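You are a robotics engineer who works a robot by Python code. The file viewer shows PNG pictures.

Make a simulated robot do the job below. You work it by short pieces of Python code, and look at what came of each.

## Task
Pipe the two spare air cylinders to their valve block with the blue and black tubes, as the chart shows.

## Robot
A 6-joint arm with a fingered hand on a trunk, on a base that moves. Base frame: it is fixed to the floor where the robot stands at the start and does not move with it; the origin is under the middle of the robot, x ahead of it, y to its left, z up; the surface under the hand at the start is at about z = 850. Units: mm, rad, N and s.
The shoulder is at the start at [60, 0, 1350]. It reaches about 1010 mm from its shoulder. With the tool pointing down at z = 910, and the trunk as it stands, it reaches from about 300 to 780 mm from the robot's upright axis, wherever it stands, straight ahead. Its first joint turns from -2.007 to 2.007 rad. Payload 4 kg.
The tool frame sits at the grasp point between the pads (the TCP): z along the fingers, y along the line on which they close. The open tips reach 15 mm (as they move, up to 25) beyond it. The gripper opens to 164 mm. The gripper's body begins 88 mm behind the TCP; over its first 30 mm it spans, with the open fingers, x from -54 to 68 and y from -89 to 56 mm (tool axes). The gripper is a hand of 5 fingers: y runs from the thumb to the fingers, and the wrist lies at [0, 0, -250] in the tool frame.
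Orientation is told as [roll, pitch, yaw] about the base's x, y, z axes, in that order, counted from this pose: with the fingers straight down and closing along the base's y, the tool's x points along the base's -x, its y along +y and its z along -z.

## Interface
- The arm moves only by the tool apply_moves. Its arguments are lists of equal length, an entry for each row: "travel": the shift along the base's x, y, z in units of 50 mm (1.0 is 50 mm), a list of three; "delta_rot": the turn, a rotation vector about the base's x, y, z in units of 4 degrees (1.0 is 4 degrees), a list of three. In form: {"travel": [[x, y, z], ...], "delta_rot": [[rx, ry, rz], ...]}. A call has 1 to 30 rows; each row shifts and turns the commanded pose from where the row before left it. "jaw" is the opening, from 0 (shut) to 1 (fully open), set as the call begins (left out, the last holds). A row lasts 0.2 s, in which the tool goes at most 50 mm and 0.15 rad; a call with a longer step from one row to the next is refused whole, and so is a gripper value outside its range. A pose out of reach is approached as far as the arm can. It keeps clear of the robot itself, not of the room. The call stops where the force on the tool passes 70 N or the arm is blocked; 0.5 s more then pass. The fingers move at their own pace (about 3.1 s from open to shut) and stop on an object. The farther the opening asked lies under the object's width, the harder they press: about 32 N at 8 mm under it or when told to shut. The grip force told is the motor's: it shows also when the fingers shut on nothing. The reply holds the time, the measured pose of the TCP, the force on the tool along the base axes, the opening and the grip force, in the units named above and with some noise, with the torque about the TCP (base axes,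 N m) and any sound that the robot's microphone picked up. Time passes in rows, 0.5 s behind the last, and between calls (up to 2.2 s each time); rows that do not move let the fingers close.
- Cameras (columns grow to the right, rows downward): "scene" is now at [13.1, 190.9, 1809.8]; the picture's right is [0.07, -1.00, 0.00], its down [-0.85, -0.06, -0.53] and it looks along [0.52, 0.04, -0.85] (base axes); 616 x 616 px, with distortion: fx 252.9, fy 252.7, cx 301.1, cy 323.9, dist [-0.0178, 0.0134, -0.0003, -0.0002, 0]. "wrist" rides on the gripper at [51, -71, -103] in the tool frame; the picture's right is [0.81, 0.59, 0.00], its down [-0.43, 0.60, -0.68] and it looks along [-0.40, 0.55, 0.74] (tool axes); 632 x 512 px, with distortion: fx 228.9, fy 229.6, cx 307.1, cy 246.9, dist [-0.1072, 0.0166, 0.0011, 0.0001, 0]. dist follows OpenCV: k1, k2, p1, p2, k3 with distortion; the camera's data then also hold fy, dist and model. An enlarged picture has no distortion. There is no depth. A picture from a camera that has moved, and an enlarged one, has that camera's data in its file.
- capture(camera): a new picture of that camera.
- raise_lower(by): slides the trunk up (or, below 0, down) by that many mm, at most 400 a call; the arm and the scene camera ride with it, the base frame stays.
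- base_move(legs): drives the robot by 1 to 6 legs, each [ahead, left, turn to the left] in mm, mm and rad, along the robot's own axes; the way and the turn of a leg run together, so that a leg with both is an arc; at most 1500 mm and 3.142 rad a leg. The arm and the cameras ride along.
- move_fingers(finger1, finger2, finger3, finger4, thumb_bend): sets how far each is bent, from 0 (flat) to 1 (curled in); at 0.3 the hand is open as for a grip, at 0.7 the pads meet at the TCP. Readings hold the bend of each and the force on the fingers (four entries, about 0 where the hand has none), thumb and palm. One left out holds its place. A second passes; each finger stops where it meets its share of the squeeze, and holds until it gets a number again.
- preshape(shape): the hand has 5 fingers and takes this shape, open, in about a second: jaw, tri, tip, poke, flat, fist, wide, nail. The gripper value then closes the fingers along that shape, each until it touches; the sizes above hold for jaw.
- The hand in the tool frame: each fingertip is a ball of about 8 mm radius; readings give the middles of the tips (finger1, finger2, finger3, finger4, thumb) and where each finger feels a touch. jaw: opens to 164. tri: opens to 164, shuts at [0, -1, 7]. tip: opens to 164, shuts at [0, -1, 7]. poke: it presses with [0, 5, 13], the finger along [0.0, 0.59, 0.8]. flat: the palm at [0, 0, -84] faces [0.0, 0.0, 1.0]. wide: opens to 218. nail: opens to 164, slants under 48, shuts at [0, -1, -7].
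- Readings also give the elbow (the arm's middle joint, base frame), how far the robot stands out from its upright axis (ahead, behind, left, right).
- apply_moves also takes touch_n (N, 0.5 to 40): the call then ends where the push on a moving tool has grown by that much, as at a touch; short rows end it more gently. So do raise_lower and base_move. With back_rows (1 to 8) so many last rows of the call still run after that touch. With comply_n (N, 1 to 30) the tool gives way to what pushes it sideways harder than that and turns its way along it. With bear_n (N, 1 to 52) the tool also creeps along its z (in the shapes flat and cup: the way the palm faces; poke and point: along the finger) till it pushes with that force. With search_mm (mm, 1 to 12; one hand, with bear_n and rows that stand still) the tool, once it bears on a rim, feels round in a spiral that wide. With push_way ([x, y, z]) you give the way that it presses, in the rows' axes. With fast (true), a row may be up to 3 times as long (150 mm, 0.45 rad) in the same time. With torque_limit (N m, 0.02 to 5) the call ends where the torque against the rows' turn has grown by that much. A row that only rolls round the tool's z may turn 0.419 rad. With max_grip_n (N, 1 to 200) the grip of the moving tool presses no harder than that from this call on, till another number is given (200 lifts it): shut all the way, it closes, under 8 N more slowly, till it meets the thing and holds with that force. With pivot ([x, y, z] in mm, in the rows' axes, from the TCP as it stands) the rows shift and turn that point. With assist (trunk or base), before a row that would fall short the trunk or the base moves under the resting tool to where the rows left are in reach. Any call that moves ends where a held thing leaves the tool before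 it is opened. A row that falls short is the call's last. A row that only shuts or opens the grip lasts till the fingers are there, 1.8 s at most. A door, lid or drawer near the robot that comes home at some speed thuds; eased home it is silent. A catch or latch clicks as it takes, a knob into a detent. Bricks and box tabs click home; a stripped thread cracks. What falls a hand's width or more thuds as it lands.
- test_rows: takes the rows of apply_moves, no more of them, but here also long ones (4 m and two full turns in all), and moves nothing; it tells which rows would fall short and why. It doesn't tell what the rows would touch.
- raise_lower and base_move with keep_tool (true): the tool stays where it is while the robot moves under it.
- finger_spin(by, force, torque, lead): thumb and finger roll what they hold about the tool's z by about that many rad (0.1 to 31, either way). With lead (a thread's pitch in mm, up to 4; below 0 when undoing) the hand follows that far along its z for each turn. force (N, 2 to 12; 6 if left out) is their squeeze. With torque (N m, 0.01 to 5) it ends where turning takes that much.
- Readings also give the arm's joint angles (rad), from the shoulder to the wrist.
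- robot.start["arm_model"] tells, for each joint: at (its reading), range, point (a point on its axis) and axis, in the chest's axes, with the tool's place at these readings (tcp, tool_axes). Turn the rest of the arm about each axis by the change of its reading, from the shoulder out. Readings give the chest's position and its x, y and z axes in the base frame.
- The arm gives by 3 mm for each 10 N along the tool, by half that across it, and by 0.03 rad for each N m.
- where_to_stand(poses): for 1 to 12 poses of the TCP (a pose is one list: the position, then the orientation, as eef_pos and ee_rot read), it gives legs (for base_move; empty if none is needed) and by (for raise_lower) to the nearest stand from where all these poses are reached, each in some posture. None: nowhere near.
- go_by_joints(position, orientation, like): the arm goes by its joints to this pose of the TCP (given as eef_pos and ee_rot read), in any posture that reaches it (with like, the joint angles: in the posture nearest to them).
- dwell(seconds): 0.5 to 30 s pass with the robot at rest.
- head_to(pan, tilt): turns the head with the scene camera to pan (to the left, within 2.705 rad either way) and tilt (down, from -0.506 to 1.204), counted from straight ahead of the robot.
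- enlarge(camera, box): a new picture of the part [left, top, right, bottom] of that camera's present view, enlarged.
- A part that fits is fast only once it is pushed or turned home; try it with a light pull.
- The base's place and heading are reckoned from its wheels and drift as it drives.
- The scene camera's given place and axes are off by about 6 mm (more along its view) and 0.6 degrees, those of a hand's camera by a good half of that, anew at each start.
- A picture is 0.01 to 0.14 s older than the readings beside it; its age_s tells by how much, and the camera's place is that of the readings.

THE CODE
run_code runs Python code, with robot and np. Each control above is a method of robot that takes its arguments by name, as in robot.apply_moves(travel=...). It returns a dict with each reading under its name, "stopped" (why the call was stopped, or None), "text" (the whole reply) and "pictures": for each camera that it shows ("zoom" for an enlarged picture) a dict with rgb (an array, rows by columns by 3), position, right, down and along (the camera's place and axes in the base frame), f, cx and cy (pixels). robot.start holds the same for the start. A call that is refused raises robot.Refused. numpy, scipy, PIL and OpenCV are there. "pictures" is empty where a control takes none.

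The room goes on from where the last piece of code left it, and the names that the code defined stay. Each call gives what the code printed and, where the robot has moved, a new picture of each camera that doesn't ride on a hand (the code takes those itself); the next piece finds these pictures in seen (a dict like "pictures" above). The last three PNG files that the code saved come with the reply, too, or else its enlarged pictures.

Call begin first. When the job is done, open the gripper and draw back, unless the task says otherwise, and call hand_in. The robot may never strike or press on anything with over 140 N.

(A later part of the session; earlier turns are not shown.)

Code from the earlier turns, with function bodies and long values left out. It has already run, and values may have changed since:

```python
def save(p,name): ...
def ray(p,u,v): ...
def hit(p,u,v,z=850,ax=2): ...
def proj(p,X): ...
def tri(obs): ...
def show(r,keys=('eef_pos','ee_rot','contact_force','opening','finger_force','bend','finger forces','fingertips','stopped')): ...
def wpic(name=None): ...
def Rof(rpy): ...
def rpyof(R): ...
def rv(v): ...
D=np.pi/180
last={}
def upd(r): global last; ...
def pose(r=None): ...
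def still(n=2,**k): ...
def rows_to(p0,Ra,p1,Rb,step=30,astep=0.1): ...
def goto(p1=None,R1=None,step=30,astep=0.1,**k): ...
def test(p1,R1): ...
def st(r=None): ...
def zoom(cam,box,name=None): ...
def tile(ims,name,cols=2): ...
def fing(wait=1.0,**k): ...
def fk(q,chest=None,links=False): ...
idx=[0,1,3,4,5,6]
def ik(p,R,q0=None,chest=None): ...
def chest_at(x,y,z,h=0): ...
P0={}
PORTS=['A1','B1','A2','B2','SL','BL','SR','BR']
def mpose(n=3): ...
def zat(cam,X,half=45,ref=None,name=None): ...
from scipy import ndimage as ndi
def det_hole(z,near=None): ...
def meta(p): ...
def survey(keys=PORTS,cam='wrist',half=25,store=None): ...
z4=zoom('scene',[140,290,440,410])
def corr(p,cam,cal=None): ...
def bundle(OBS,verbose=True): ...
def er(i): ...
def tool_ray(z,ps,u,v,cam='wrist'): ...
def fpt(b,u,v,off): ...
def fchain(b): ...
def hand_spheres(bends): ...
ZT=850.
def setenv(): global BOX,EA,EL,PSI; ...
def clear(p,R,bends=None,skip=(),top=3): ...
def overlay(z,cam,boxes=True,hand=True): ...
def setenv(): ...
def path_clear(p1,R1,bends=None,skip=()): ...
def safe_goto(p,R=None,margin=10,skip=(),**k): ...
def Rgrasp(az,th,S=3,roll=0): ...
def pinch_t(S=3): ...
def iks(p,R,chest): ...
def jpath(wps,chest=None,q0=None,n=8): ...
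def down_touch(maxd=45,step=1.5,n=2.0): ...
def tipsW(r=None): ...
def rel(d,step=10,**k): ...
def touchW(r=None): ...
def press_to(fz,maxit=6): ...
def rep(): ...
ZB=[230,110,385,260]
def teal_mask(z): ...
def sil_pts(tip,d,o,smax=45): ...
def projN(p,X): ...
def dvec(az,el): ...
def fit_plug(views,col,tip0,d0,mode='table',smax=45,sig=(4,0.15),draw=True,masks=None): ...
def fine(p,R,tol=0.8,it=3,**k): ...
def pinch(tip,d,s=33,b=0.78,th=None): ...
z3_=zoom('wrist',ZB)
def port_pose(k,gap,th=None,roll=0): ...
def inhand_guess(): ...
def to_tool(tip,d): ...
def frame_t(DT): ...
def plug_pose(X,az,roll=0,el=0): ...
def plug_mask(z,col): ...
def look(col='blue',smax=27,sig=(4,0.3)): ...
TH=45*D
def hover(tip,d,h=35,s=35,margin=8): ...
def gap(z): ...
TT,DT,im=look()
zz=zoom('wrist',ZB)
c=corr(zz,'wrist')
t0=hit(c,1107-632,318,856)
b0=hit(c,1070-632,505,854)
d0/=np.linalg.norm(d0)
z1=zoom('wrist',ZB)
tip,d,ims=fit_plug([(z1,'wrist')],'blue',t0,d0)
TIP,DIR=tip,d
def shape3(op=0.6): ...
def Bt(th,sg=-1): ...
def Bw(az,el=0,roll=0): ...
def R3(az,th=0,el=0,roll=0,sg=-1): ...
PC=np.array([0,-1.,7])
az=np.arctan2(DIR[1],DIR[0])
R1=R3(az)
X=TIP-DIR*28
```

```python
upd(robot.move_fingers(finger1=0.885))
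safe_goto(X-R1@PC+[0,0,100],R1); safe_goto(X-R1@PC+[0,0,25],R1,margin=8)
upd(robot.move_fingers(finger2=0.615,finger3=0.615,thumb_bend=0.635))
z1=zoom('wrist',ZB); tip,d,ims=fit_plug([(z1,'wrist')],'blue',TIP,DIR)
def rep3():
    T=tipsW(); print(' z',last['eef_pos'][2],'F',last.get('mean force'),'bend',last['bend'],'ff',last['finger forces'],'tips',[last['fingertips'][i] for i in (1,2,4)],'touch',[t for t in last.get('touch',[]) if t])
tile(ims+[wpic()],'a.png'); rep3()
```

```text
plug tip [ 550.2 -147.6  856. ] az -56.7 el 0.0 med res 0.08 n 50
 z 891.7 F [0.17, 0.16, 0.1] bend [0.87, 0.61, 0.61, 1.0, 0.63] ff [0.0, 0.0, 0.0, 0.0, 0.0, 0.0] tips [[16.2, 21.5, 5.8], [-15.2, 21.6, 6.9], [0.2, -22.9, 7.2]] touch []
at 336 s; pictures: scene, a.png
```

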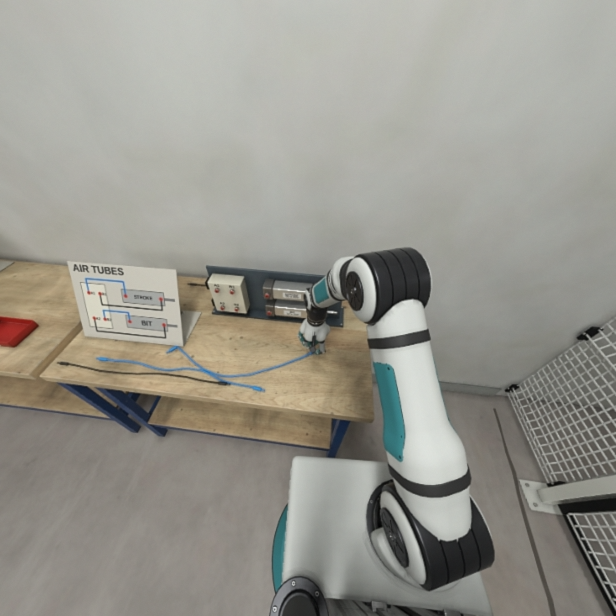

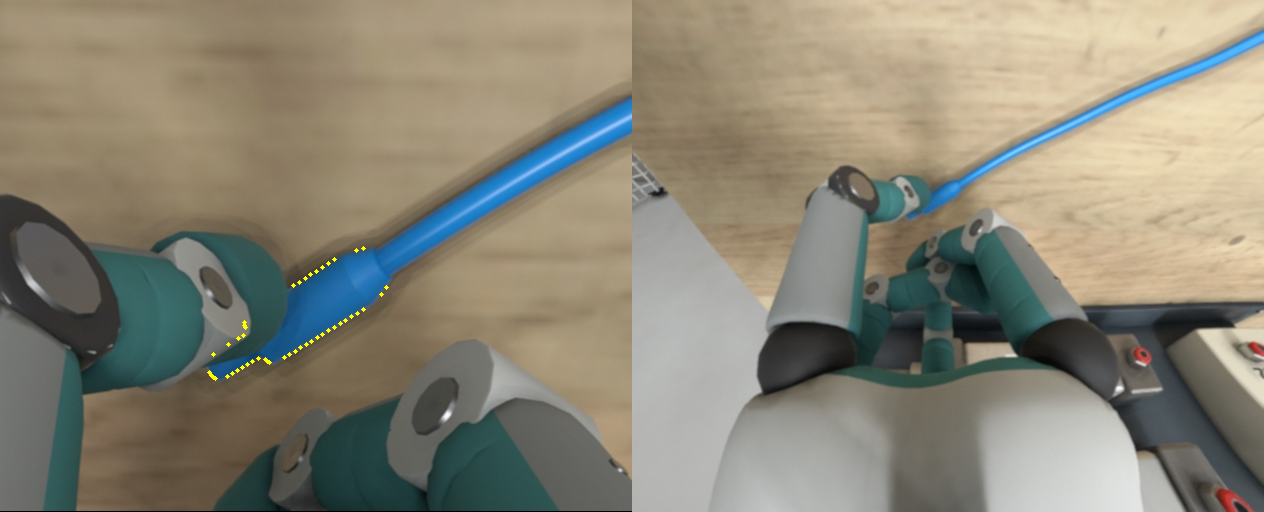

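```python
def pinch3(tip,d,s=28,bf=0.73,bt=0.78):
    R1=R3(np.arctan2(d[1],d[0])); X=tip-d*s; X[2]=ZT+10
    upd(robot.move_fingers(finger2=0.615,finger3=0.615,thumb_bend=0.635))
    fine(X-R1@np.array([0,0,7.])+[0,0,7],R1)
    down_touch(15,0.7,1.5); rel([0,0,0.8]); rep3()
    upd(robot.move_fingers(finger2=0.652,finger3=0.652,thumb_bend=0.67)); rep3()
    down_touch(4,0.35,1.2); rep3()
    upd(robot.move_fingers(finger2=bf,finger3=bf,thumb_bend=bt)); rep3()
pinch3((tip+TIP)/2,d)
ZG=[245,150,345,250]
z1=zoom('wrist',ZG); rel([0,0,15],5); rep3(); z2=zoom('wrist',ZG)
tile([z1,z2,zat('scene',pose()[0],20)],'a.png')
```

```text
z 865.7 F None bend [0.87, 0.61, 0.61, 1.0, 0.63] ff [0.1, 0.0, 0.1, 0.0, 0.1, 0.1] tips [[16.2, 21.5, 5.8], [-15.6, 22.9, 5.9], [0.3, -22.0, 5.6]] touch []
 z 865.9 F [0.14, -0.03, -0.02] bend [0.87, 0.65, 0.65, 1.0, 0.69] ff [0.0, 0.0, 0.0, 0.1, 0.0, 0.0] tips [[9.9, 15.0, 6.9], [-10.4, 15.3, 6.3], [-0.6, -12.4, 5.2]] touch []
 z 865.3 F None bend [0.87, 0.65, 0.65, 1.0, 0.69] ff [0.1, 0.1, 0.0, 0.1, 0.0, 0.0] tips [[11.1, 14.8, 5.5], [-10.4, 15.3, 6.3], [-0.6, -12.4, 5.2]] touch []
 z 870.0 F [-2.0, -0.76, 6.26] bend [0.87, 0.64, 0.63, 1.0, 0.75] ff [0.1, 16.2, 13.2, 0.0, 19.0, 0.0] tips [[8.2, 14.6, 10.2], [-8.7, 15.5, 9.6], [-0.3, -4.2, 3.9]] touch [[9.5, 11.0, 13.8], [-10.1, 10.8, 14.2], [1.4, -0.6, 11.2]]
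 z 880.1 F None bend [0.87, 0.62, 0.62, 1.0, 0.76] ff [0.0, 8.4, 8.1, 0.0, 16.9, 0.1] tips [[9.1, 17.1, 10.9], [-8.9, 17.1, 11.2], [-0.1, -2.2, 3.0]] touch [[8.9, 12.1, 11.7], [-9.0, 12.2, 12.4], [-0.2, 0.2, 10.1]]
at 348 s; pictures: scene, a.png
```

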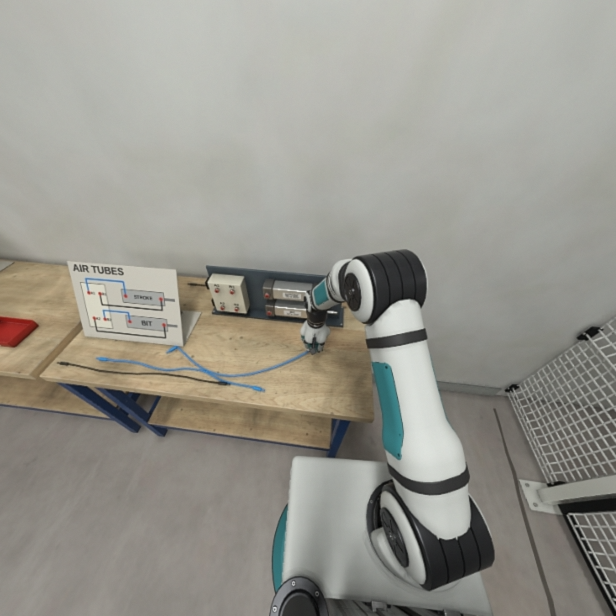

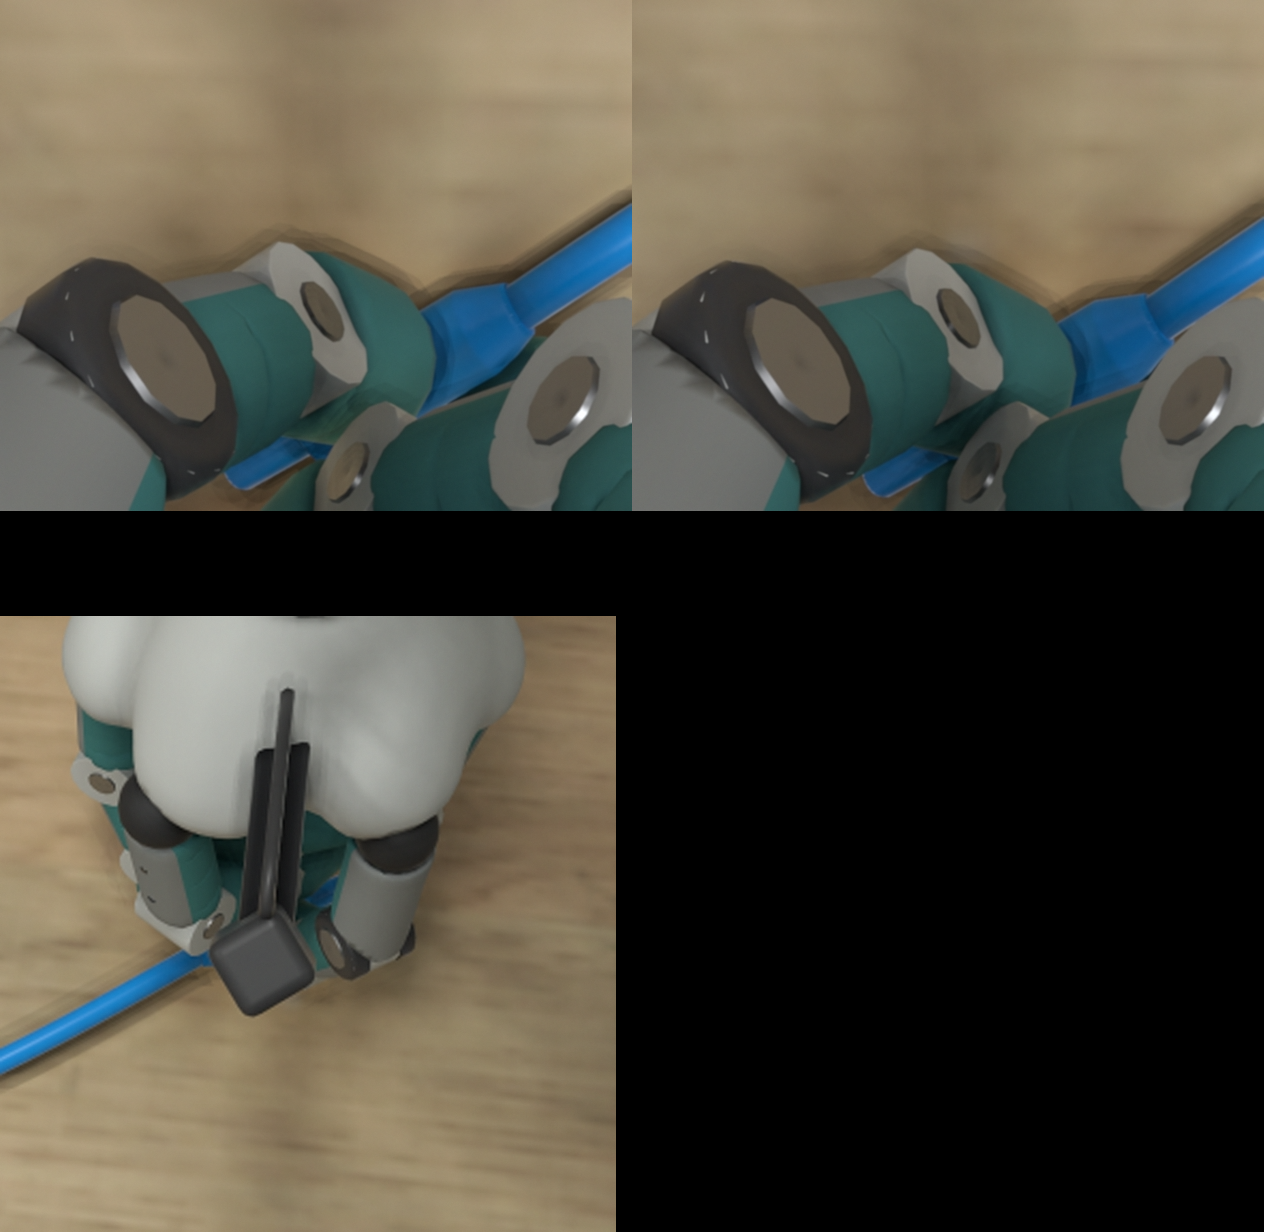

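```python
R1=R3(-90*D)
safe_goto([500,-230,885],R3(-80*D),step=15,margin=8); rep3()
safe_goto([480,-300,885],R1,step=15,margin=8); rep3()
w=wpic(); tile([w,zoom('scene',[150,260,400,420]),zoom('wrist',ZG)],'a.png')
```

```text
z 885.7 F None bend [0.87, 0.62, 0.62, 1.0, 0.76] ff [0.1, 8.4, 8.4, 0.0, 17.6, 0.1] tips [[8.8, 17.7, 10.7], [-9.3, 17.8, 10.9], [-0.3, -1.0, 2.2]] touch [[9.7, 12.3, 11.8], [-9.3, 12.1, 11.9], [-0.6, 2.0, 10.8]]
 z 884.8 F None bend [0.87, 0.62, 0.62, 1.0, 0.76] ff [0.1, 8.4, 8.6, 0.0, 17.6, 0.0] tips [[8.8, 17.7, 10.7], [-9.3, 17.8, 10.9], [-0.3, -1.0, 2.2]] touch [[7.9, 11.9, 12.3], [-8.9, 12.3, 10.9], [-0.4, 1.1, 11.3]]
at 352 s; pictures: scene, a.png
```

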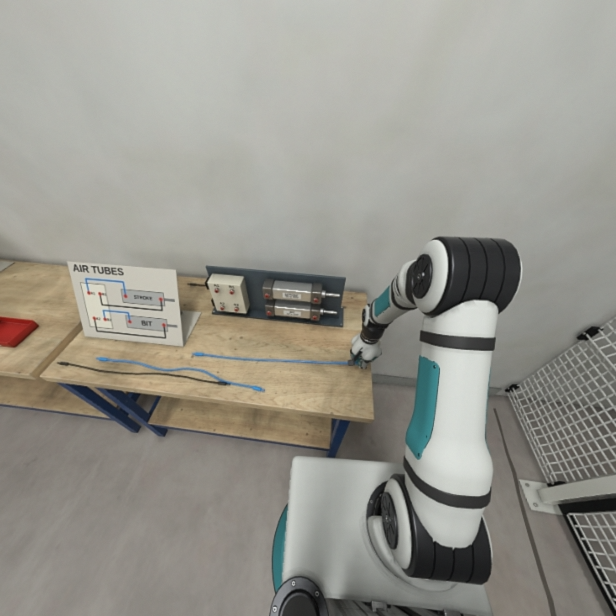

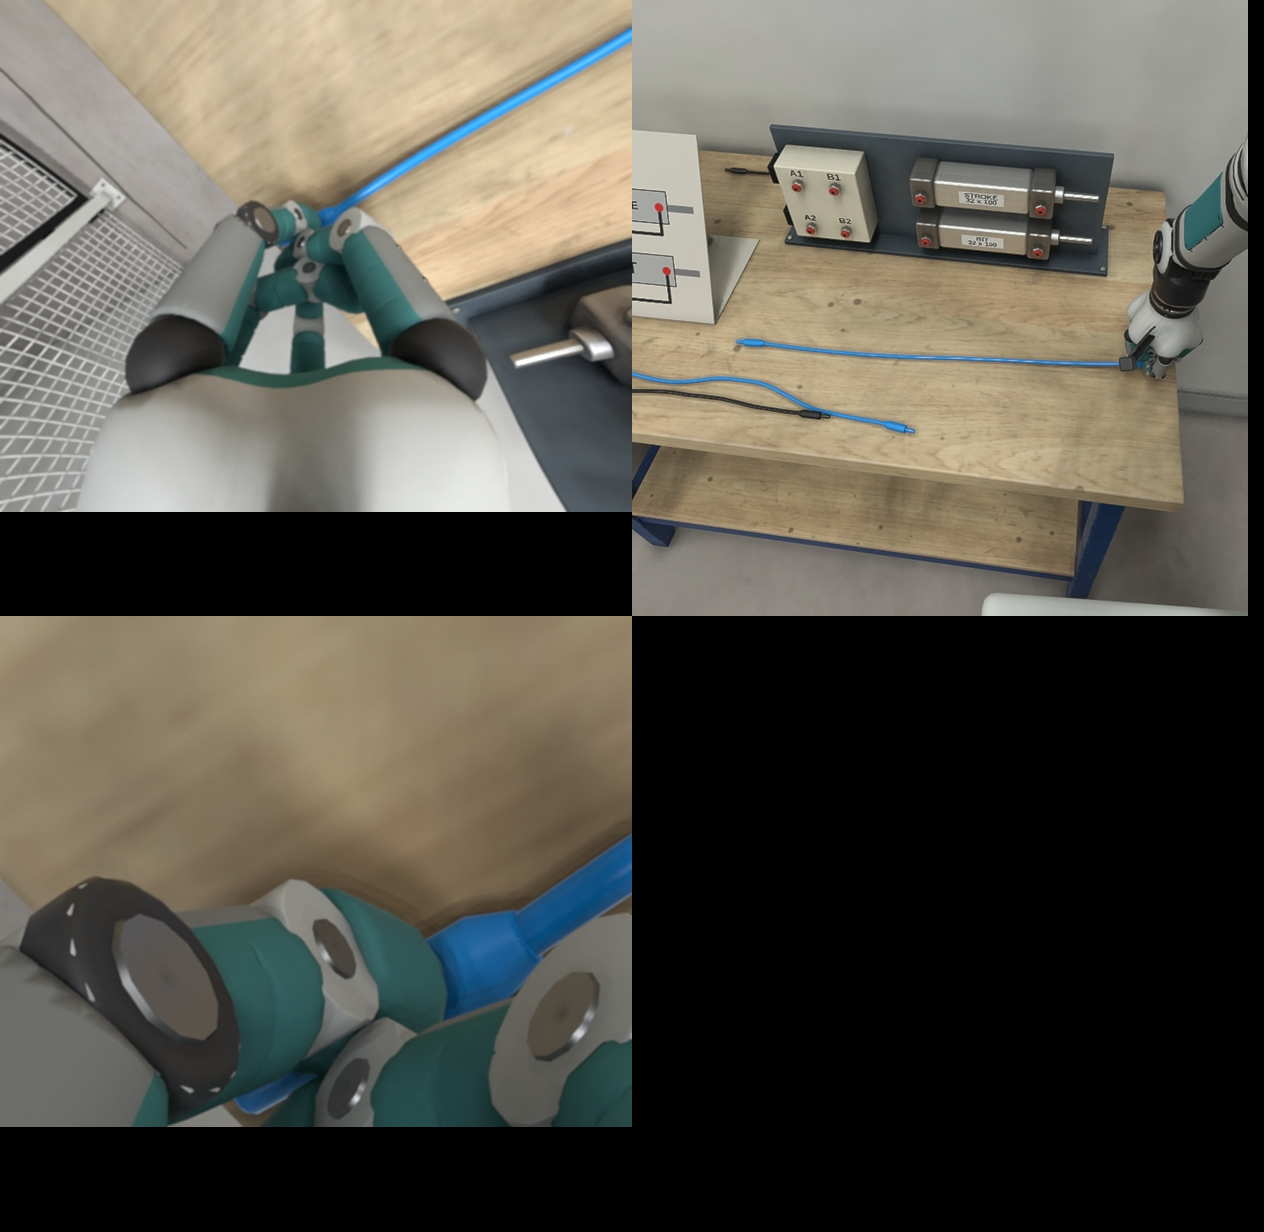

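```python
c=corr(w,'wrist'); zz=zoom('wrist',[20,0,240,220]); cz_=corr(zz,'wrist')
im=np.asarray(zz['rgb']).astype(float); wood=(im[...,0]-im[...,2])>25
E=[]
for v in range(60,430,40):
    xs=np.nonzero(ndi.binary_opening(wood,iterations=2)[v])[0]; E.append(hit(cz_,xs[0],v,850))
E=np.array(E); print(E)
ed=np.polyfit(E[:,0],E[:,1],1); print(ed,np.polyval(ed,480))
ye=np.polyval(ed,480)
safe_goto([480,ye-28,885],R1,step=10,margin=8)
safe_goto([480,ye-28,869],R1,step=5,skip=('table',),touch_n=2); rep3()
upd(robot.move_fingers(finger2=0.58,finger3=0.58,thumb_bend=0.6)); upd(robot.dwell(seconds=0.5))
z1=zoom('wrist',ZB); rel([0,0,40]); z2=zoom('wrist',ZB); tile([z1,z2,zz],'a.png')
```

```text
[[ 332.5 -332.4  850. ]
 [ 339.5 -332.6  850. ]
 [ 346.6 -333.4  850. ]
 [ 354.5 -334.3  850. ]
 [ 363.2 -335.   850. ]
 [ 373.2 -335.4  850. ]
 [ 384.4 -335.8  850. ]
 [ 396.6 -336.5  850. ]
 [ 410.  -337.9  850. ]
 [ 425.5 -338.8  850. ]]
[  -0.1 -310. ] -342.5030273390596
 z 870.4 F None bend [0.87, 0.62, 0.62, 1.0, 0.76] ff [0.0, 8.0, 8.0, 0.0, 16.5, 0.1] tips [[8.8, 17.7, 10.7], [-9.3, 17.8, 10.9], [0.0, -1.3, 2.8]] touch [[9.3, 11.7, 11.8], [-9.4, 12.2, 11.8], [0.6, 0.5, 11.7]]
at 358 s; pictures: scene, a.png
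```

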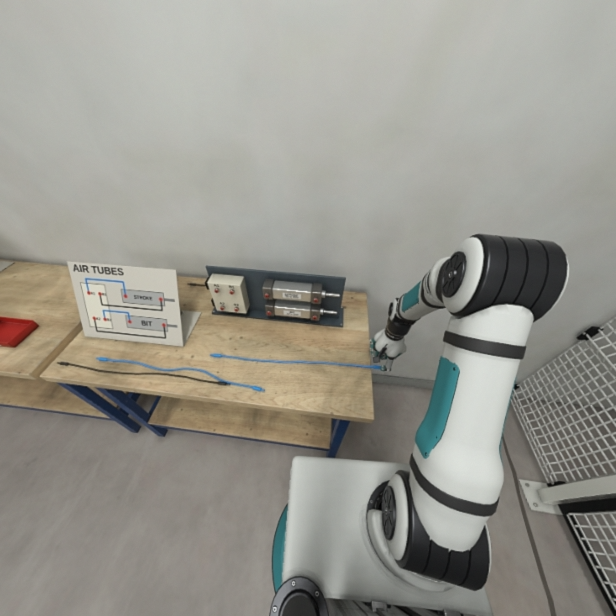

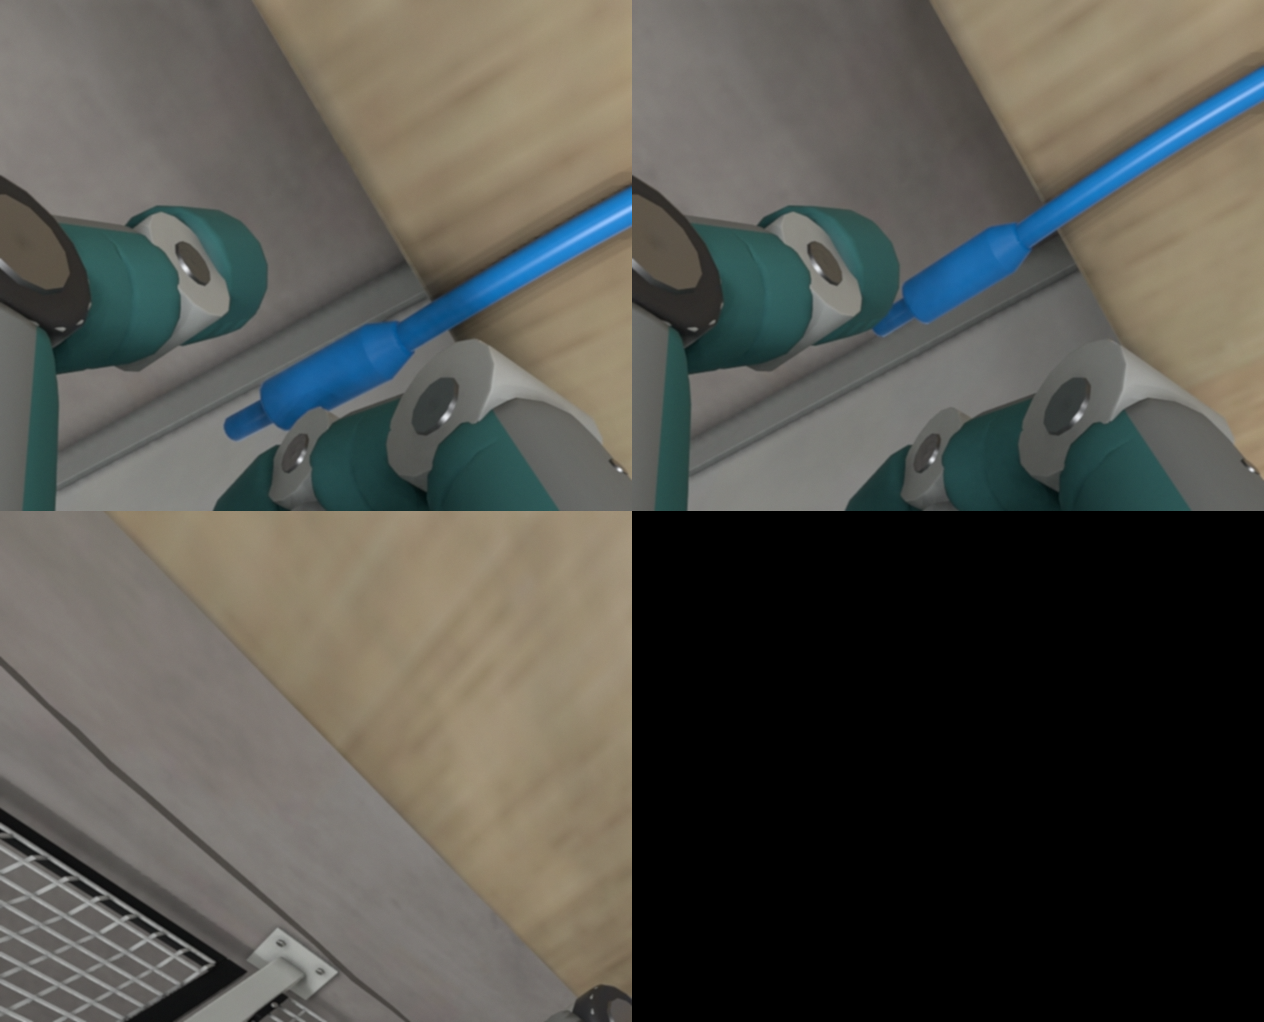

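```python
t0=hit(corr(z1,'wrist'),230,428,852)
tipE,dE,ims=fit_plug([(z1,'wrist'),(z2,'wrist')],'blue',t0,dvec(-90*D,0),mode='hand')
TH=25*D
BOX['table']=(rv([0,0,-3.6*D])@np.array([632,285,-20.])+[0,0,ZT],rv([0,0,-3.6*D]),np.array([330,595,20.]))
def gp(X,az,th=None,el=0,roll=0):
    R=R3(az,TH if th is None else th,el,roll,sg=1); return np.array(X)-R@np.array([0,0,7.]),R
Xg=tipE-dE*29
for bx,by,cz in ((-60,0,1200),(-60,100,1200),(-60,0,1100),(-100,50,1100)):
    ch=chest_at(bx,by,cz); print(bx,by,cz)
    for q in iks(*gp(Xg,-90*D),ch):
        q7=np.zeros(7); q7[idx]=q; print(' start',q)
        if q[4]>0: jpath([gp([540,-150,930],-45*D),gp(P0['BL']-EA*16,PSI)],ch,q7)
b3=[0.87,0.66,0.66,1.0,0.68]
for k in PORTS: print(k,clear(*gp(P0[k]-EA*15,PSI),b3,top=3))
print(clear(*gp(Xg,-90*D),[0.87,0.61,0.61,1.0,0.63]))
tile(ims,'a.png')
```

```text
plug tip [ 487.1 -398.8  847.2] az -86.4 el -9.0 med res 0.26 n 114
-60 0 1200
 start [0.49, 0.87, 1.68, -0.83, 0.53, -2.92]
[0.14, 0.55, 2.06, -1.14, 0.3, -3.0] err 15.8 min|q5| 0.3 maxjump 0.07
[-0.14, 0.69, 1.9, -1.52, 0.09, -3.0] err 42.7 min|q5| 0.09 maxjump 0.06
 start [0.49, 0.87, 1.68, 2.31, -0.53, 0.22]
-60 100 1200
 start [0.64, 0.97, 1.46, 2.43, -0.55, -0.06]
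-60 0 1100
 start [0.49, 0.67, 1.73, 2.47, -0.64, 0.03]
-100 50 1100
 start [0.53, 0.8, 1.48, 2.55, -0.72, -0.11]
A1 [(-0.4, 'fitA1', 'f2.2'), (8.6, 'block', 'f2.1'), (20.2, 'fitB1', 'f2.1')]
B1 [(-0.4, 'fitB1', 'f2.2'), (9.7, 'block', 'f2.1'), (25.5, 'fitA1', 'f5.1')]
A2 [(-0.4, 'fitA2', 'f2.2'), (0.9, 'fitA1', 'f1.0'), (8.0, 'block', 'f1.0')]
B2 [(-0.4, 'fitB2', 'f2.2'), (0.2, 'fitB1', 'f1.0'), (7.9, 'block', 'f1.0')]
SL [(-0.4, 'fitSL', 'f2.2'), (9.7, 'cyl', 'f2.1'), (61.4, 'panel', 'f1.0')]
BL [(-0.4, 'fitBL', 'f2.2'), (0.1, 'fitSL', 'f1.0'), (8.1, 'cyl', 'f1.0')]
SR [(-0.4, 'fitSR', 'f2.2'), (9.7, 'cyl', 'f2.1'), (31.4, 'rods', 'f2.2')]
BR [(-0.4, 'fitBR', 'f2.2'), (0.8, 'fitSR', 'f1.0'), (7.9, 'cyl', 'f1.0')]
[(-3.1, 'table', 'f3.1'), (148.6, 'rods', 'body'), (154.0, 'pbase', 'body')]
at 358 s; pictures: a.png
```

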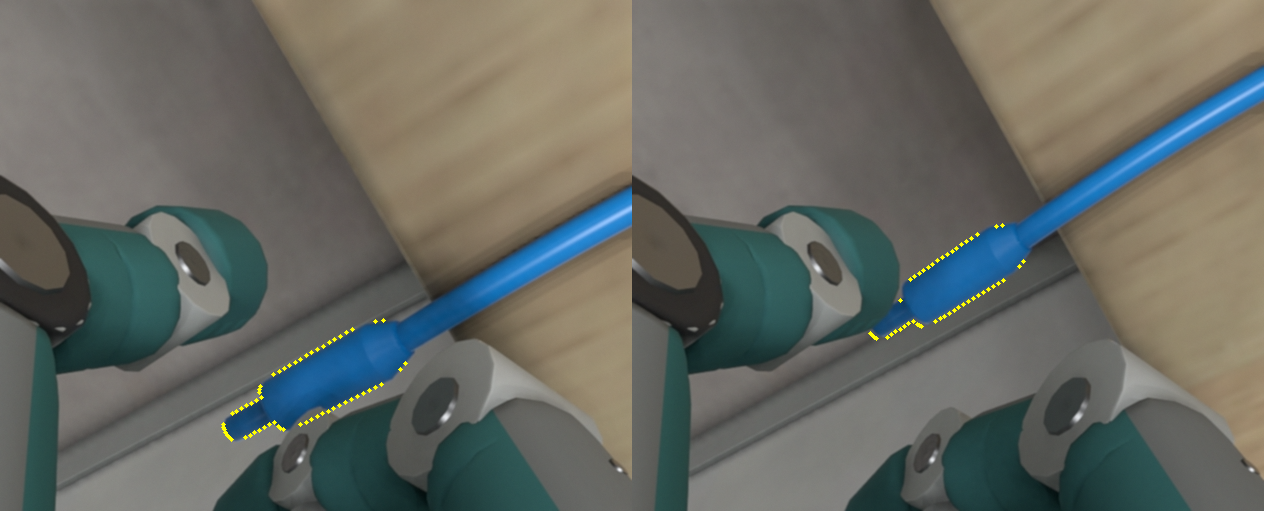

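```python
TH=27*D
for cz in (1200,1300,1400):
    ch=chest_at(-57,-300,cz); print(cz)
    for q in iks(*gp(Xg+[0,0,120],-87*D,el=-6*D),ch):
        q7=np.zeros(7); q7[idx]=q; print(' start',q)
        if q[4]<0: jpath([gp(Xg,-87*D,el=-6*D),gp([540,-150,930],-45*D),gp(P0['BL']-EA*16,PSI),gp(P0['BR']-EA*16,PSI)],ch,q7)
print(clear(*gp(Xg,-87*D,el=-6*D),[0.87,0.61,0.61,1.0,0.63]))
for roll in (-20,0,20): print(roll,clear(*gp(P0['BL']-EA*15,PSI,roll=roll*D),b3,top=4))
```

```text
1200
 start [-0.05, 0.46, 1.99, -0.54, 0.76, -2.74]
 start [-0.05, 0.46, 1.99, 2.6, -0.76, 0.41]
[-0.05, 0.73, 1.95, 2.43, -0.58, 0.62] err 0 min|q5| 0.58 maxjump 0.04
[-0.47, 0.64, 1.87, 2.34, -0.64, 0.34] err 0 min|q5| 0.58 maxjump 0.06
[-0.62, 0.94, 1.31, 2.59, -0.58, -0.46] err 0 min|q5| 0.58 maxjump 0.13
[-0.35, 0.72, 1.74, 2.49, -0.31, -0.56] err 0 min|q5| 0.31 maxjump 0.07
1300
 start [-0.05, 0.69, 1.96, -0.68, 0.6, -2.56]
 start [-0.05, 0.69, 1.96, 2.46, -0.6, 0.58]
[-0.05, 0.99, 1.84, 2.25, -0.48, 0.82] err 0 min|q5| 0.48 maxjump 0.04
[-0.47, 0.86, 1.81, 2.15, -0.54, 0.57] err 0 min|q5| 0.48 maxjump 0.06
[-0.62, 1.14, 1.24, 2.48, -0.49, -0.34] err 0 min|q5| 0.48 maxjump 0.16
[-0.35, 0.93, 1.67, 2.07, -0.21, -0.13] err 0 min|q5| 0.21 maxjump 0.07
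1400
 start [-0.05, 0.93, 1.87, -0.85, 0.5, -2.36]
 start [-0.05, 0.93, 1.87, 2.29, -0.5, 0.78]
[-0.05, 1.25, 1.66, 2.11, -0.43, 0.98] err 0 min|q5| 0.43 maxjump 0.04
[-0.47, 1.11, 1.67, 1.97, -0.49, 0.77] err 0 min|q5| 0.44 maxjump 0.06
[-0.62, 1.37, 1.07, 2.4, -0.44, -0.24] err 0 min|q5| 0.43 maxjump 0.18
[-0.35, 1.17, 1.53, 1.59, -0.19, 0.36] err 0 min|q5| 0.19 maxjump 0.15
[(-0.4, 'table', 'f3.1'), (154.2, 'rods', 'body'), (156.4, 'pbase', 'f5.0')]
-20 [(-5.5, 'fitB1', 'cam'), (-1.2, 'fitBL', 'f2.2'), (8.5, 'block', 'cam'), (10.7, 'cyl', 'f2.1')]
0 [(-0.3, 'fitBL', 'f2.2'), (3.0, 'fitSL', 'f1.0'), (10.1, 'cyl', 'f1.0'), (14.6, 'block', 'cam')]
20 [(0.1, 'fitBL', 'f2.2'), (5.0, 'fitSL', 'f1.0'), (10.1, 'cyl', 'f1.0'), (56.0, 'table', 'f3.2')]
at 358 s; pictures: none, as the robot has not moved
```

```python
safe_goto([450,-480,1060],R3(-90*D))
p1,R1=gp([450,-480,1060],-87*D,el=-6*D)
def flip_to(p,R,pick):
    ch=(np.array(last['chest position']),np.array(last['chest axes']).T)
    qs=[q for q in iks(np.array(p,float),R,ch) if pick(q)]; print(qs)
    q7=np.zeros(7); q7[idx]=qs[0]
    r=upd(robot.go_by_joints(position=[float(x) for x in p],orientation=[float(x) for x in rpyof(R)],like=[float(x) for x in q7])); st()
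flip_to(p1,R1,lambda q:q[4]<0)
V=[]
for off,az in (([0,0,45],-87),([-40,0,40],-87),([25,0,25],-87)):
    safe_goto(*gp(Xg+off,az*D,el=-6*D),margin=8); still(2); V.append((zat('wrist',tipE-dE*22,50),'wrist'))
tipE,dE,ims=fit_plug(V+[(z1,'wrist'),(z2,'wrist')],'blue',tipE,dE,mode='hand'); tile(ims[:3],'a.png')
```

```text
[[0.19, 0.23, 2.05, 2.65, -0.83, 0.09]]
pos [450.9, -478.5, 1067.2] rot [-0.002, 0.372, 1.623] F [-0.6, 0.4, 0.1] op 30.3 g 0.0 ff [0.0, 0.0, 0.0, 0.0, 0.0, 0.0] q [0.19, 0.232, 0.0, 2.051, 2.646, -0.827, 0.091] 
plug tip [ 487.4 -398.6  847.2] az -87.4 el -6.4 med res 0.20 n 236
at 370 s; pictures: scene, a.png
```

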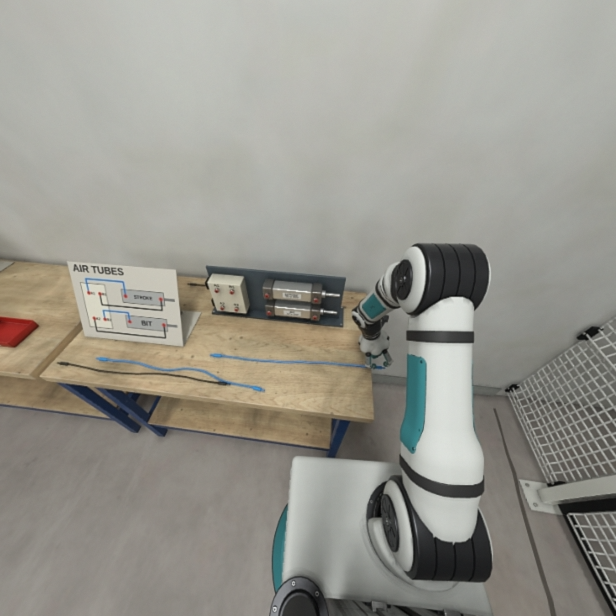

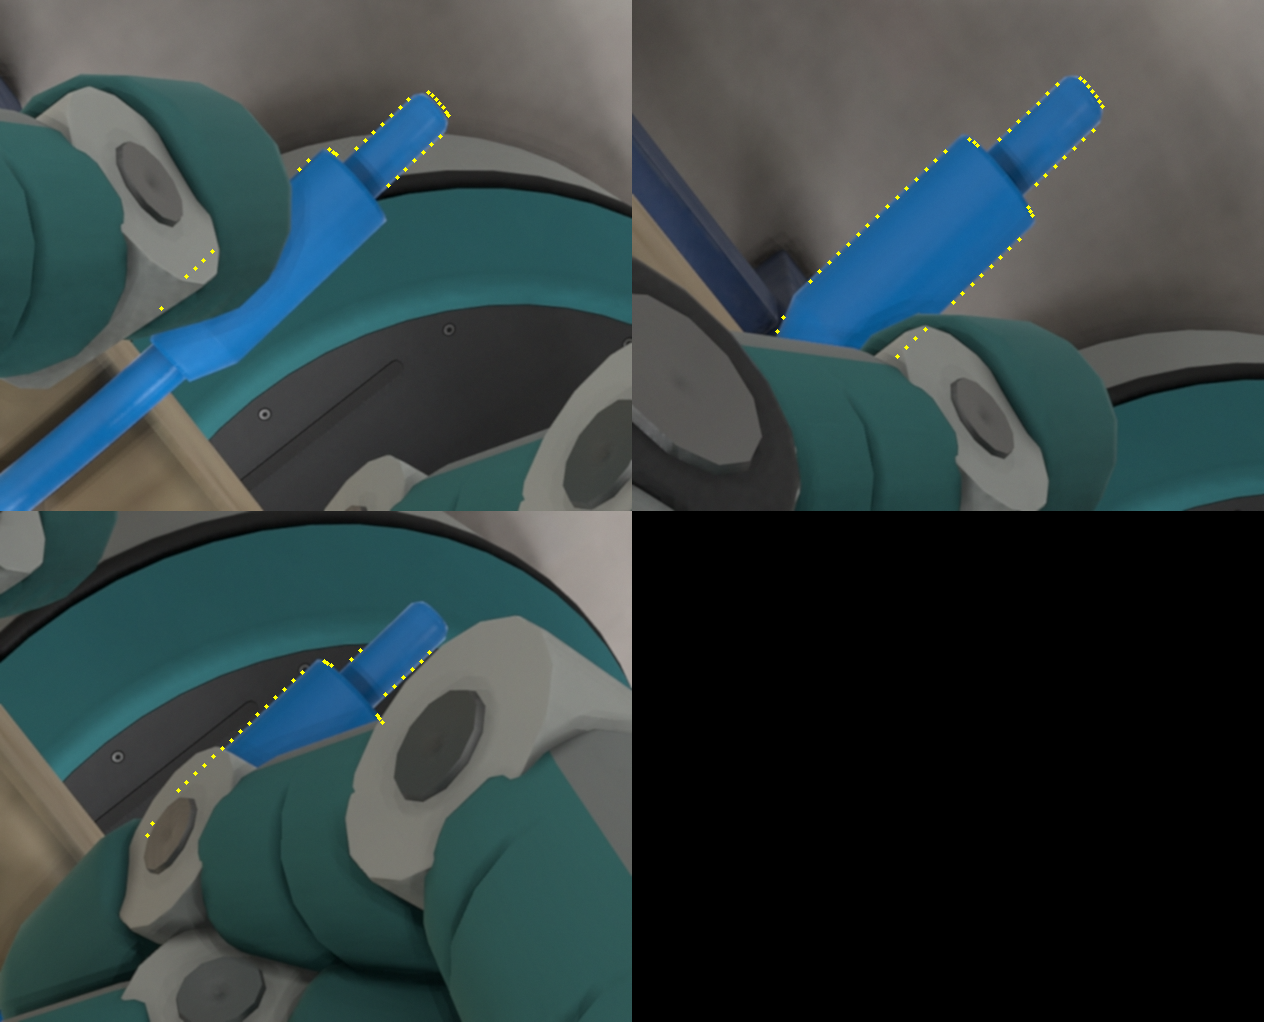

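```python
def gp2(tip,d,s=31,th=None,ctr=(0,-3,8.5)):
    R=R3(np.arctan2(d[1],d[0]),TH if th is None else th,np.arcsin(d[2]),0,sg=1); return tip-d*s-R@np.array(ctr),R
upd(robot.move_fingers(finger2=0.63,finger3=0.63,thumb_bend=0.62))
pg,Rg=gp2(tipE,dE); print(clear(pg,Rg))
fine(pg+[0,0,20],Rg); fine(pg,Rg,touch_n=2); rep3()
ZG=[265,130,385,240]
z1=zoom('wrist',ZG)
upd(robot.move_fingers(finger2=0.672,finger3=0.672,thumb_bend=0.655)); rep3(); z2=zoom('wrist',ZG)
upd(robot.move_fingers(finger2=0.76,finger3=0.76,thumb_bend=0.76)); rep3(); z3_=zoom('wrist',ZG)
rel([0,0,15],5); rep3(); z4=zoom('wrist',ZG)
tile([z1,z2,z3_,z4],'a.png')
```

```text
[(0.3, 'table', 'f3.2'), (155.1, 'rods', 'body'), (155.5, 'pbase', 'f5.0')]
STOPPED stopped in row 3: the force on the tool changed by as much as was asked; the commanded pose now lies on the row's line, as far along as the tool got
Traceback (most recent call last):
  File "code54", line 5, in <module>
    fine(pg+[0,0,20],Rg); fine(pg,Rg,touch_n=2); rep3()
                          ~~~~^^^^^^^^^^^^^^^^^
  File "code32", line 52, in fine
    return e
           ^
UnboundLocalError: cannot access local variable 'e' where it is not associated with a value
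at 375 s; pictures: scene
```

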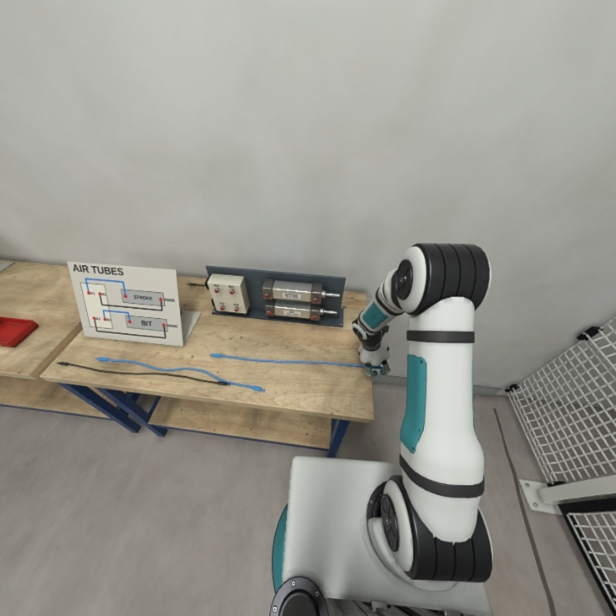

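```python
def fine(p,R,tol=0.8,it=3,**k):
    for i in range(it):
        goto(p,R,step=8,astep=0.05,**k)
        e=np.linalg.norm(pose()[0]-p)
        if last['stopped'] or e<tol: break
    return e
print(pose()[0]-pg,touchW()); rep3()
ZG=[265,130,385,240]
z1=zoom('wrist',ZG); t_,d_,ims=fit_plug([(z1,'wrist')],'blue',tipE,dE,mode='hand',sig=(1,0.05)); tile(ims+[zat('scene',pose()[0],20)],'a.png')
```

```text
[-1.  -1.3  2.2] [None, None, array([ 456.3, -345.4,  850.5]), None, None]
 z 860.8 F None bend [0.87, 0.63, 0.63, 1.0, 0.62] ff [0.1, 0.0, 3.4, 0.0, 0.0, 0.1] tips [[12.0, 18.1, 6.9], [-13.0, 17.8, 6.8], [0.4, -24.7, 7.7]] touch [[-24.3, 24.6, 1.9]]
plug tip [ 485.9 -398.8  846.9] az -85.8 el -3.9 med res 0.03 n 31
at 375 s; pictures: a.png
```

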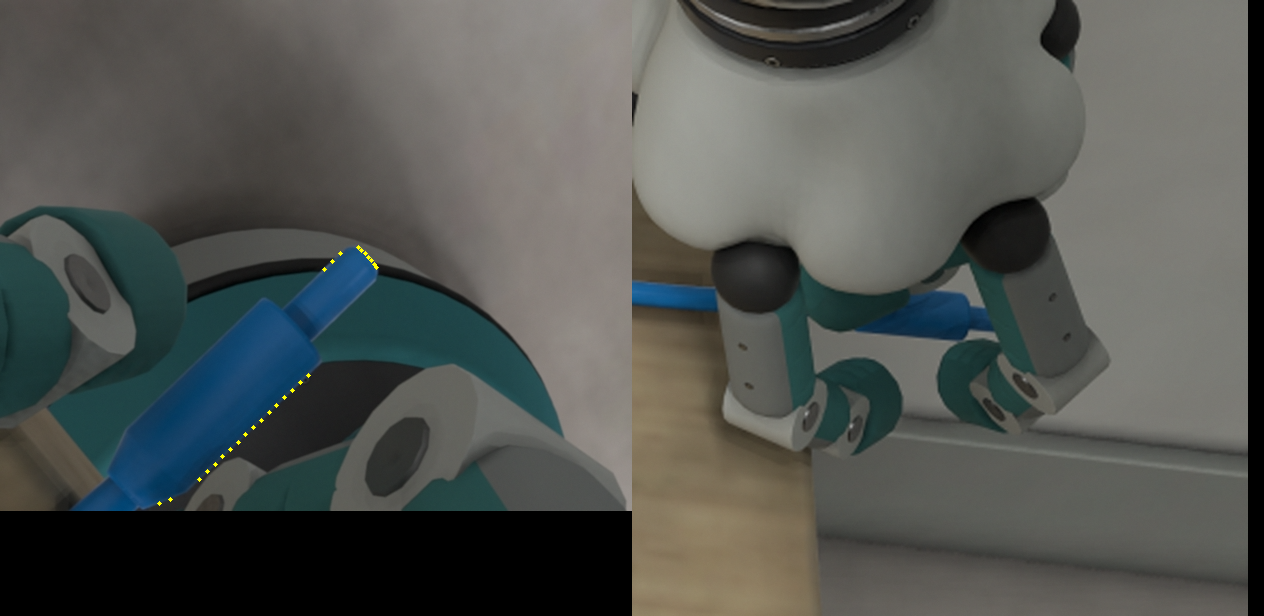

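```python
rel([0,0,1.0]); upd(robot.move_fingers(finger2=0.665,finger3=0.665,thumb_bend=0.635))
fine(pg,Rg,touch_n=2); print(pose()[0]-pg); rep3(); z1=zoom('wrist',ZG)
upd(robot.move_fingers(finger2=0.675,finger3=0.675,thumb_bend=0.66)); rep3(); z2=zoom('wrist',ZG)
upd(robot.move_fingers(finger2=0.76,finger3=0.76,thumb_bend=0.76)); rep3(); z3_=zoom('wrist',ZG)
rel([0,0,15],5); rep3(); z4=zoom('wrist',ZG)
tile([z2,z3_,z4,zat('scene',pose()[0],20)],'a.png')
```

```text
[ 0.2 -0.4 -0.4]
 z 858.2 F None bend [0.87, 0.66, 0.66, 1.0, 0.64] ff [0.1, 0.0, 0.2, 0.1, 0.1, 0.1] tips [[8.4, 13.1, 6.7], [-9.7, 12.6, 7.1], [0.2, -19.9, 5.0]] touch []
 z 858.3 F [0.0, 0.05, -0.05] bend [0.87, 0.67, 0.66, 1.0, 0.7] ff [0.0, 0.5, 0.6, 0.0, 1.2, 0.0] tips [[7.5, 12.2, 7.6], [-9.7, 12.6, 7.1], [-0.4, -11.9, 1.0]] touch [[7.1, 5.1, 6.7], [-7.9, 6.2, 4.0], [0.1, -5.3, 3.5]]
 z 858.3 F [-0.13, 0.14, 0.19] bend [0.87, 0.65, 0.65, 1.0, 0.71] ff [0.0, 15.8, 14.9, 0.1, 27.4, 0.0] tips [[5.0, 17.6, 8.5], [-8.1, 14.6, 9.0], [-0.1, -3.2, -1.3]] touch [[4.8, 12.8, 6.9], [-5.1, 11.7, 5.7], [2.1, 1.4, 3.8]]
 z 872.3 F None bend [0.87, 0.65, 0.64, 1.0, 0.7] ff [0.0, 16.3, 14.8, 0.0, 27.8, 0.1] tips [[5.4, 18.1, 8.3], [-8.2, 16.3, 8.6], [-0.4, -2.4, -0.3]] touch [[5.1, 14.0, 8.4], [-7.4, 12.3, 5.8], [1.6, 2.3, 4.6]]
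at 383 s; pictures: scene, a.png
```

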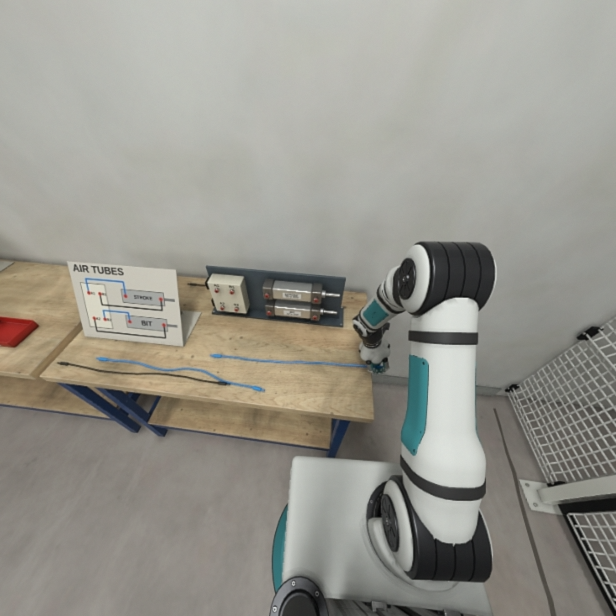

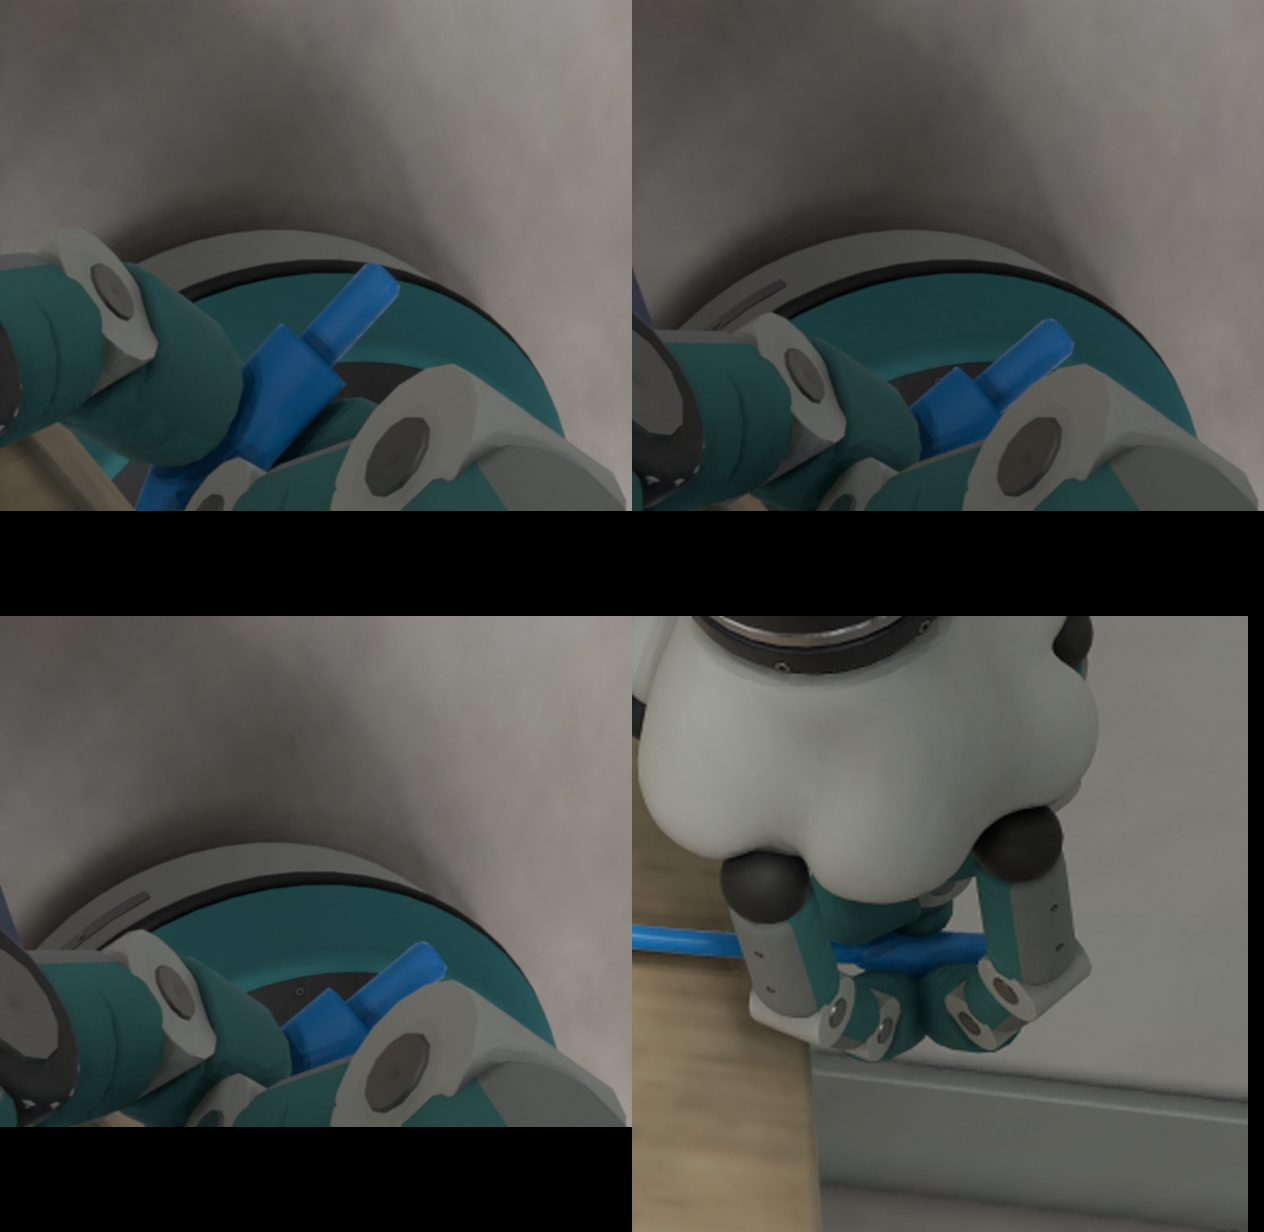

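```python
HV=[]
def grab_views(scene=True):
    p,R=pose(); out=[(zoom('wrist',ZG),'wrist',p,R)]
    if scene: out.append((zat('scene',p+R@TT,20),'scene',p,R))
    return out
TT=np.array([27,9,18.]); DT=np.array([np.cos(20*D),0.1,np.sin(20*D)]); DT/=np.linalg.norm(DT)
for X,az in (([487,-300,885],-87),([490,-200,890],-85),([510,-120,905],-70),([550,-60,920],-50)):
    if safe_goto(*gp(X,az*D,el=0),step=12,astep=0.05,margin=8) is None: break
    rep3(); HV.append(grab_views())
tile([h[1][0] for h in HV]+[HV[0][0][0],HV[-1][0][0]],'a.png')
```

```text
NOT MOVED: clearance (7.7, 'table', 'f3.2', np.float64(0.22))
Traceback (most recent call last):
  File "code57", line 10, in <module>
    tile([h[1][0] for h in HV]+[HV[0][0][0],HV[-1][0][0]],'a.png')
                                ~~^^^
IndexError: list index out of range
at 383 s; pictures: none, as the robot has not moved
```

```python
rel([0,0,15],5)
for X,az in (([487,-300,890],-87),([490,-200,890],-85),([510,-120,905],-70),([550,-60,920],-50)):
    if safe_goto(*gp(X,az*D,el=0),step=12,astep=0.05,margin=8) is None: break
    rep3(); HV.append(grab_views())
tile([h[1][0] for h in HV]+[HV[0][0][0],HV[-1][0][0]],'a.png')
```

```text
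z 894.1 F None bend [0.87, 0.64, 0.64, 1.0, 0.7] ff [0.0, 16.5, 14.8, 0.0, 28.7, 0.0] tips [[4.5, 19.2, 7.5], [-8.6, 17.3, 9.5], [-0.4, -1.7, -1.9]] touch [[4.3, 15.2, 8.1], [-6.8, 12.3, 6.8], [2.0, 2.9, 4.4]]
 z 895.8 F None bend [0.87, 0.64, 0.64, 1.0, 0.7] ff [0.1, 16.1, 14.3, 0.0, 27.7, 0.1] tips [[4.5, 19.2, 7.5], [-7.8, 16.6, 9.4], [-0.4, -1.7, -1.9]] touch [[4.1, 15.3, 7.0], [-6.8, 12.9, 7.2], [2.6, 3.5, 3.8]]
 z 910.6 F None bend [0.87, 0.64, 0.64, 1.0, 0.7] ff [0.1, 15.7, 13.6, 0.0, 26.8, 0.0] tips [[4.5, 19.2, 7.5], [-7.8, 16.6, 9.4], [-0.4, -1.7, -1.9]] touch [[4.1, 15.0, 7.3], [-6.8, 13.5, 5.5], [2.2, 2.8, 4.1]]
 z 926.7 F None bend [0.87, 0.64, 0.64, 1.0, 0.7] ff [0.0, 16.1, 14.0, 0.0, 27.4, 0.1] tips [[4.5, 19.2, 7.5], [-7.8, 16.6, 9.4], [-0.4, -1.7, -1.9]] touch [[3.6, 14.5, 8.0], [-7.3, 12.4, 7.4], [2.0, 2.8, 4.5]]
at 391 s; pictures: scene, a.png
```

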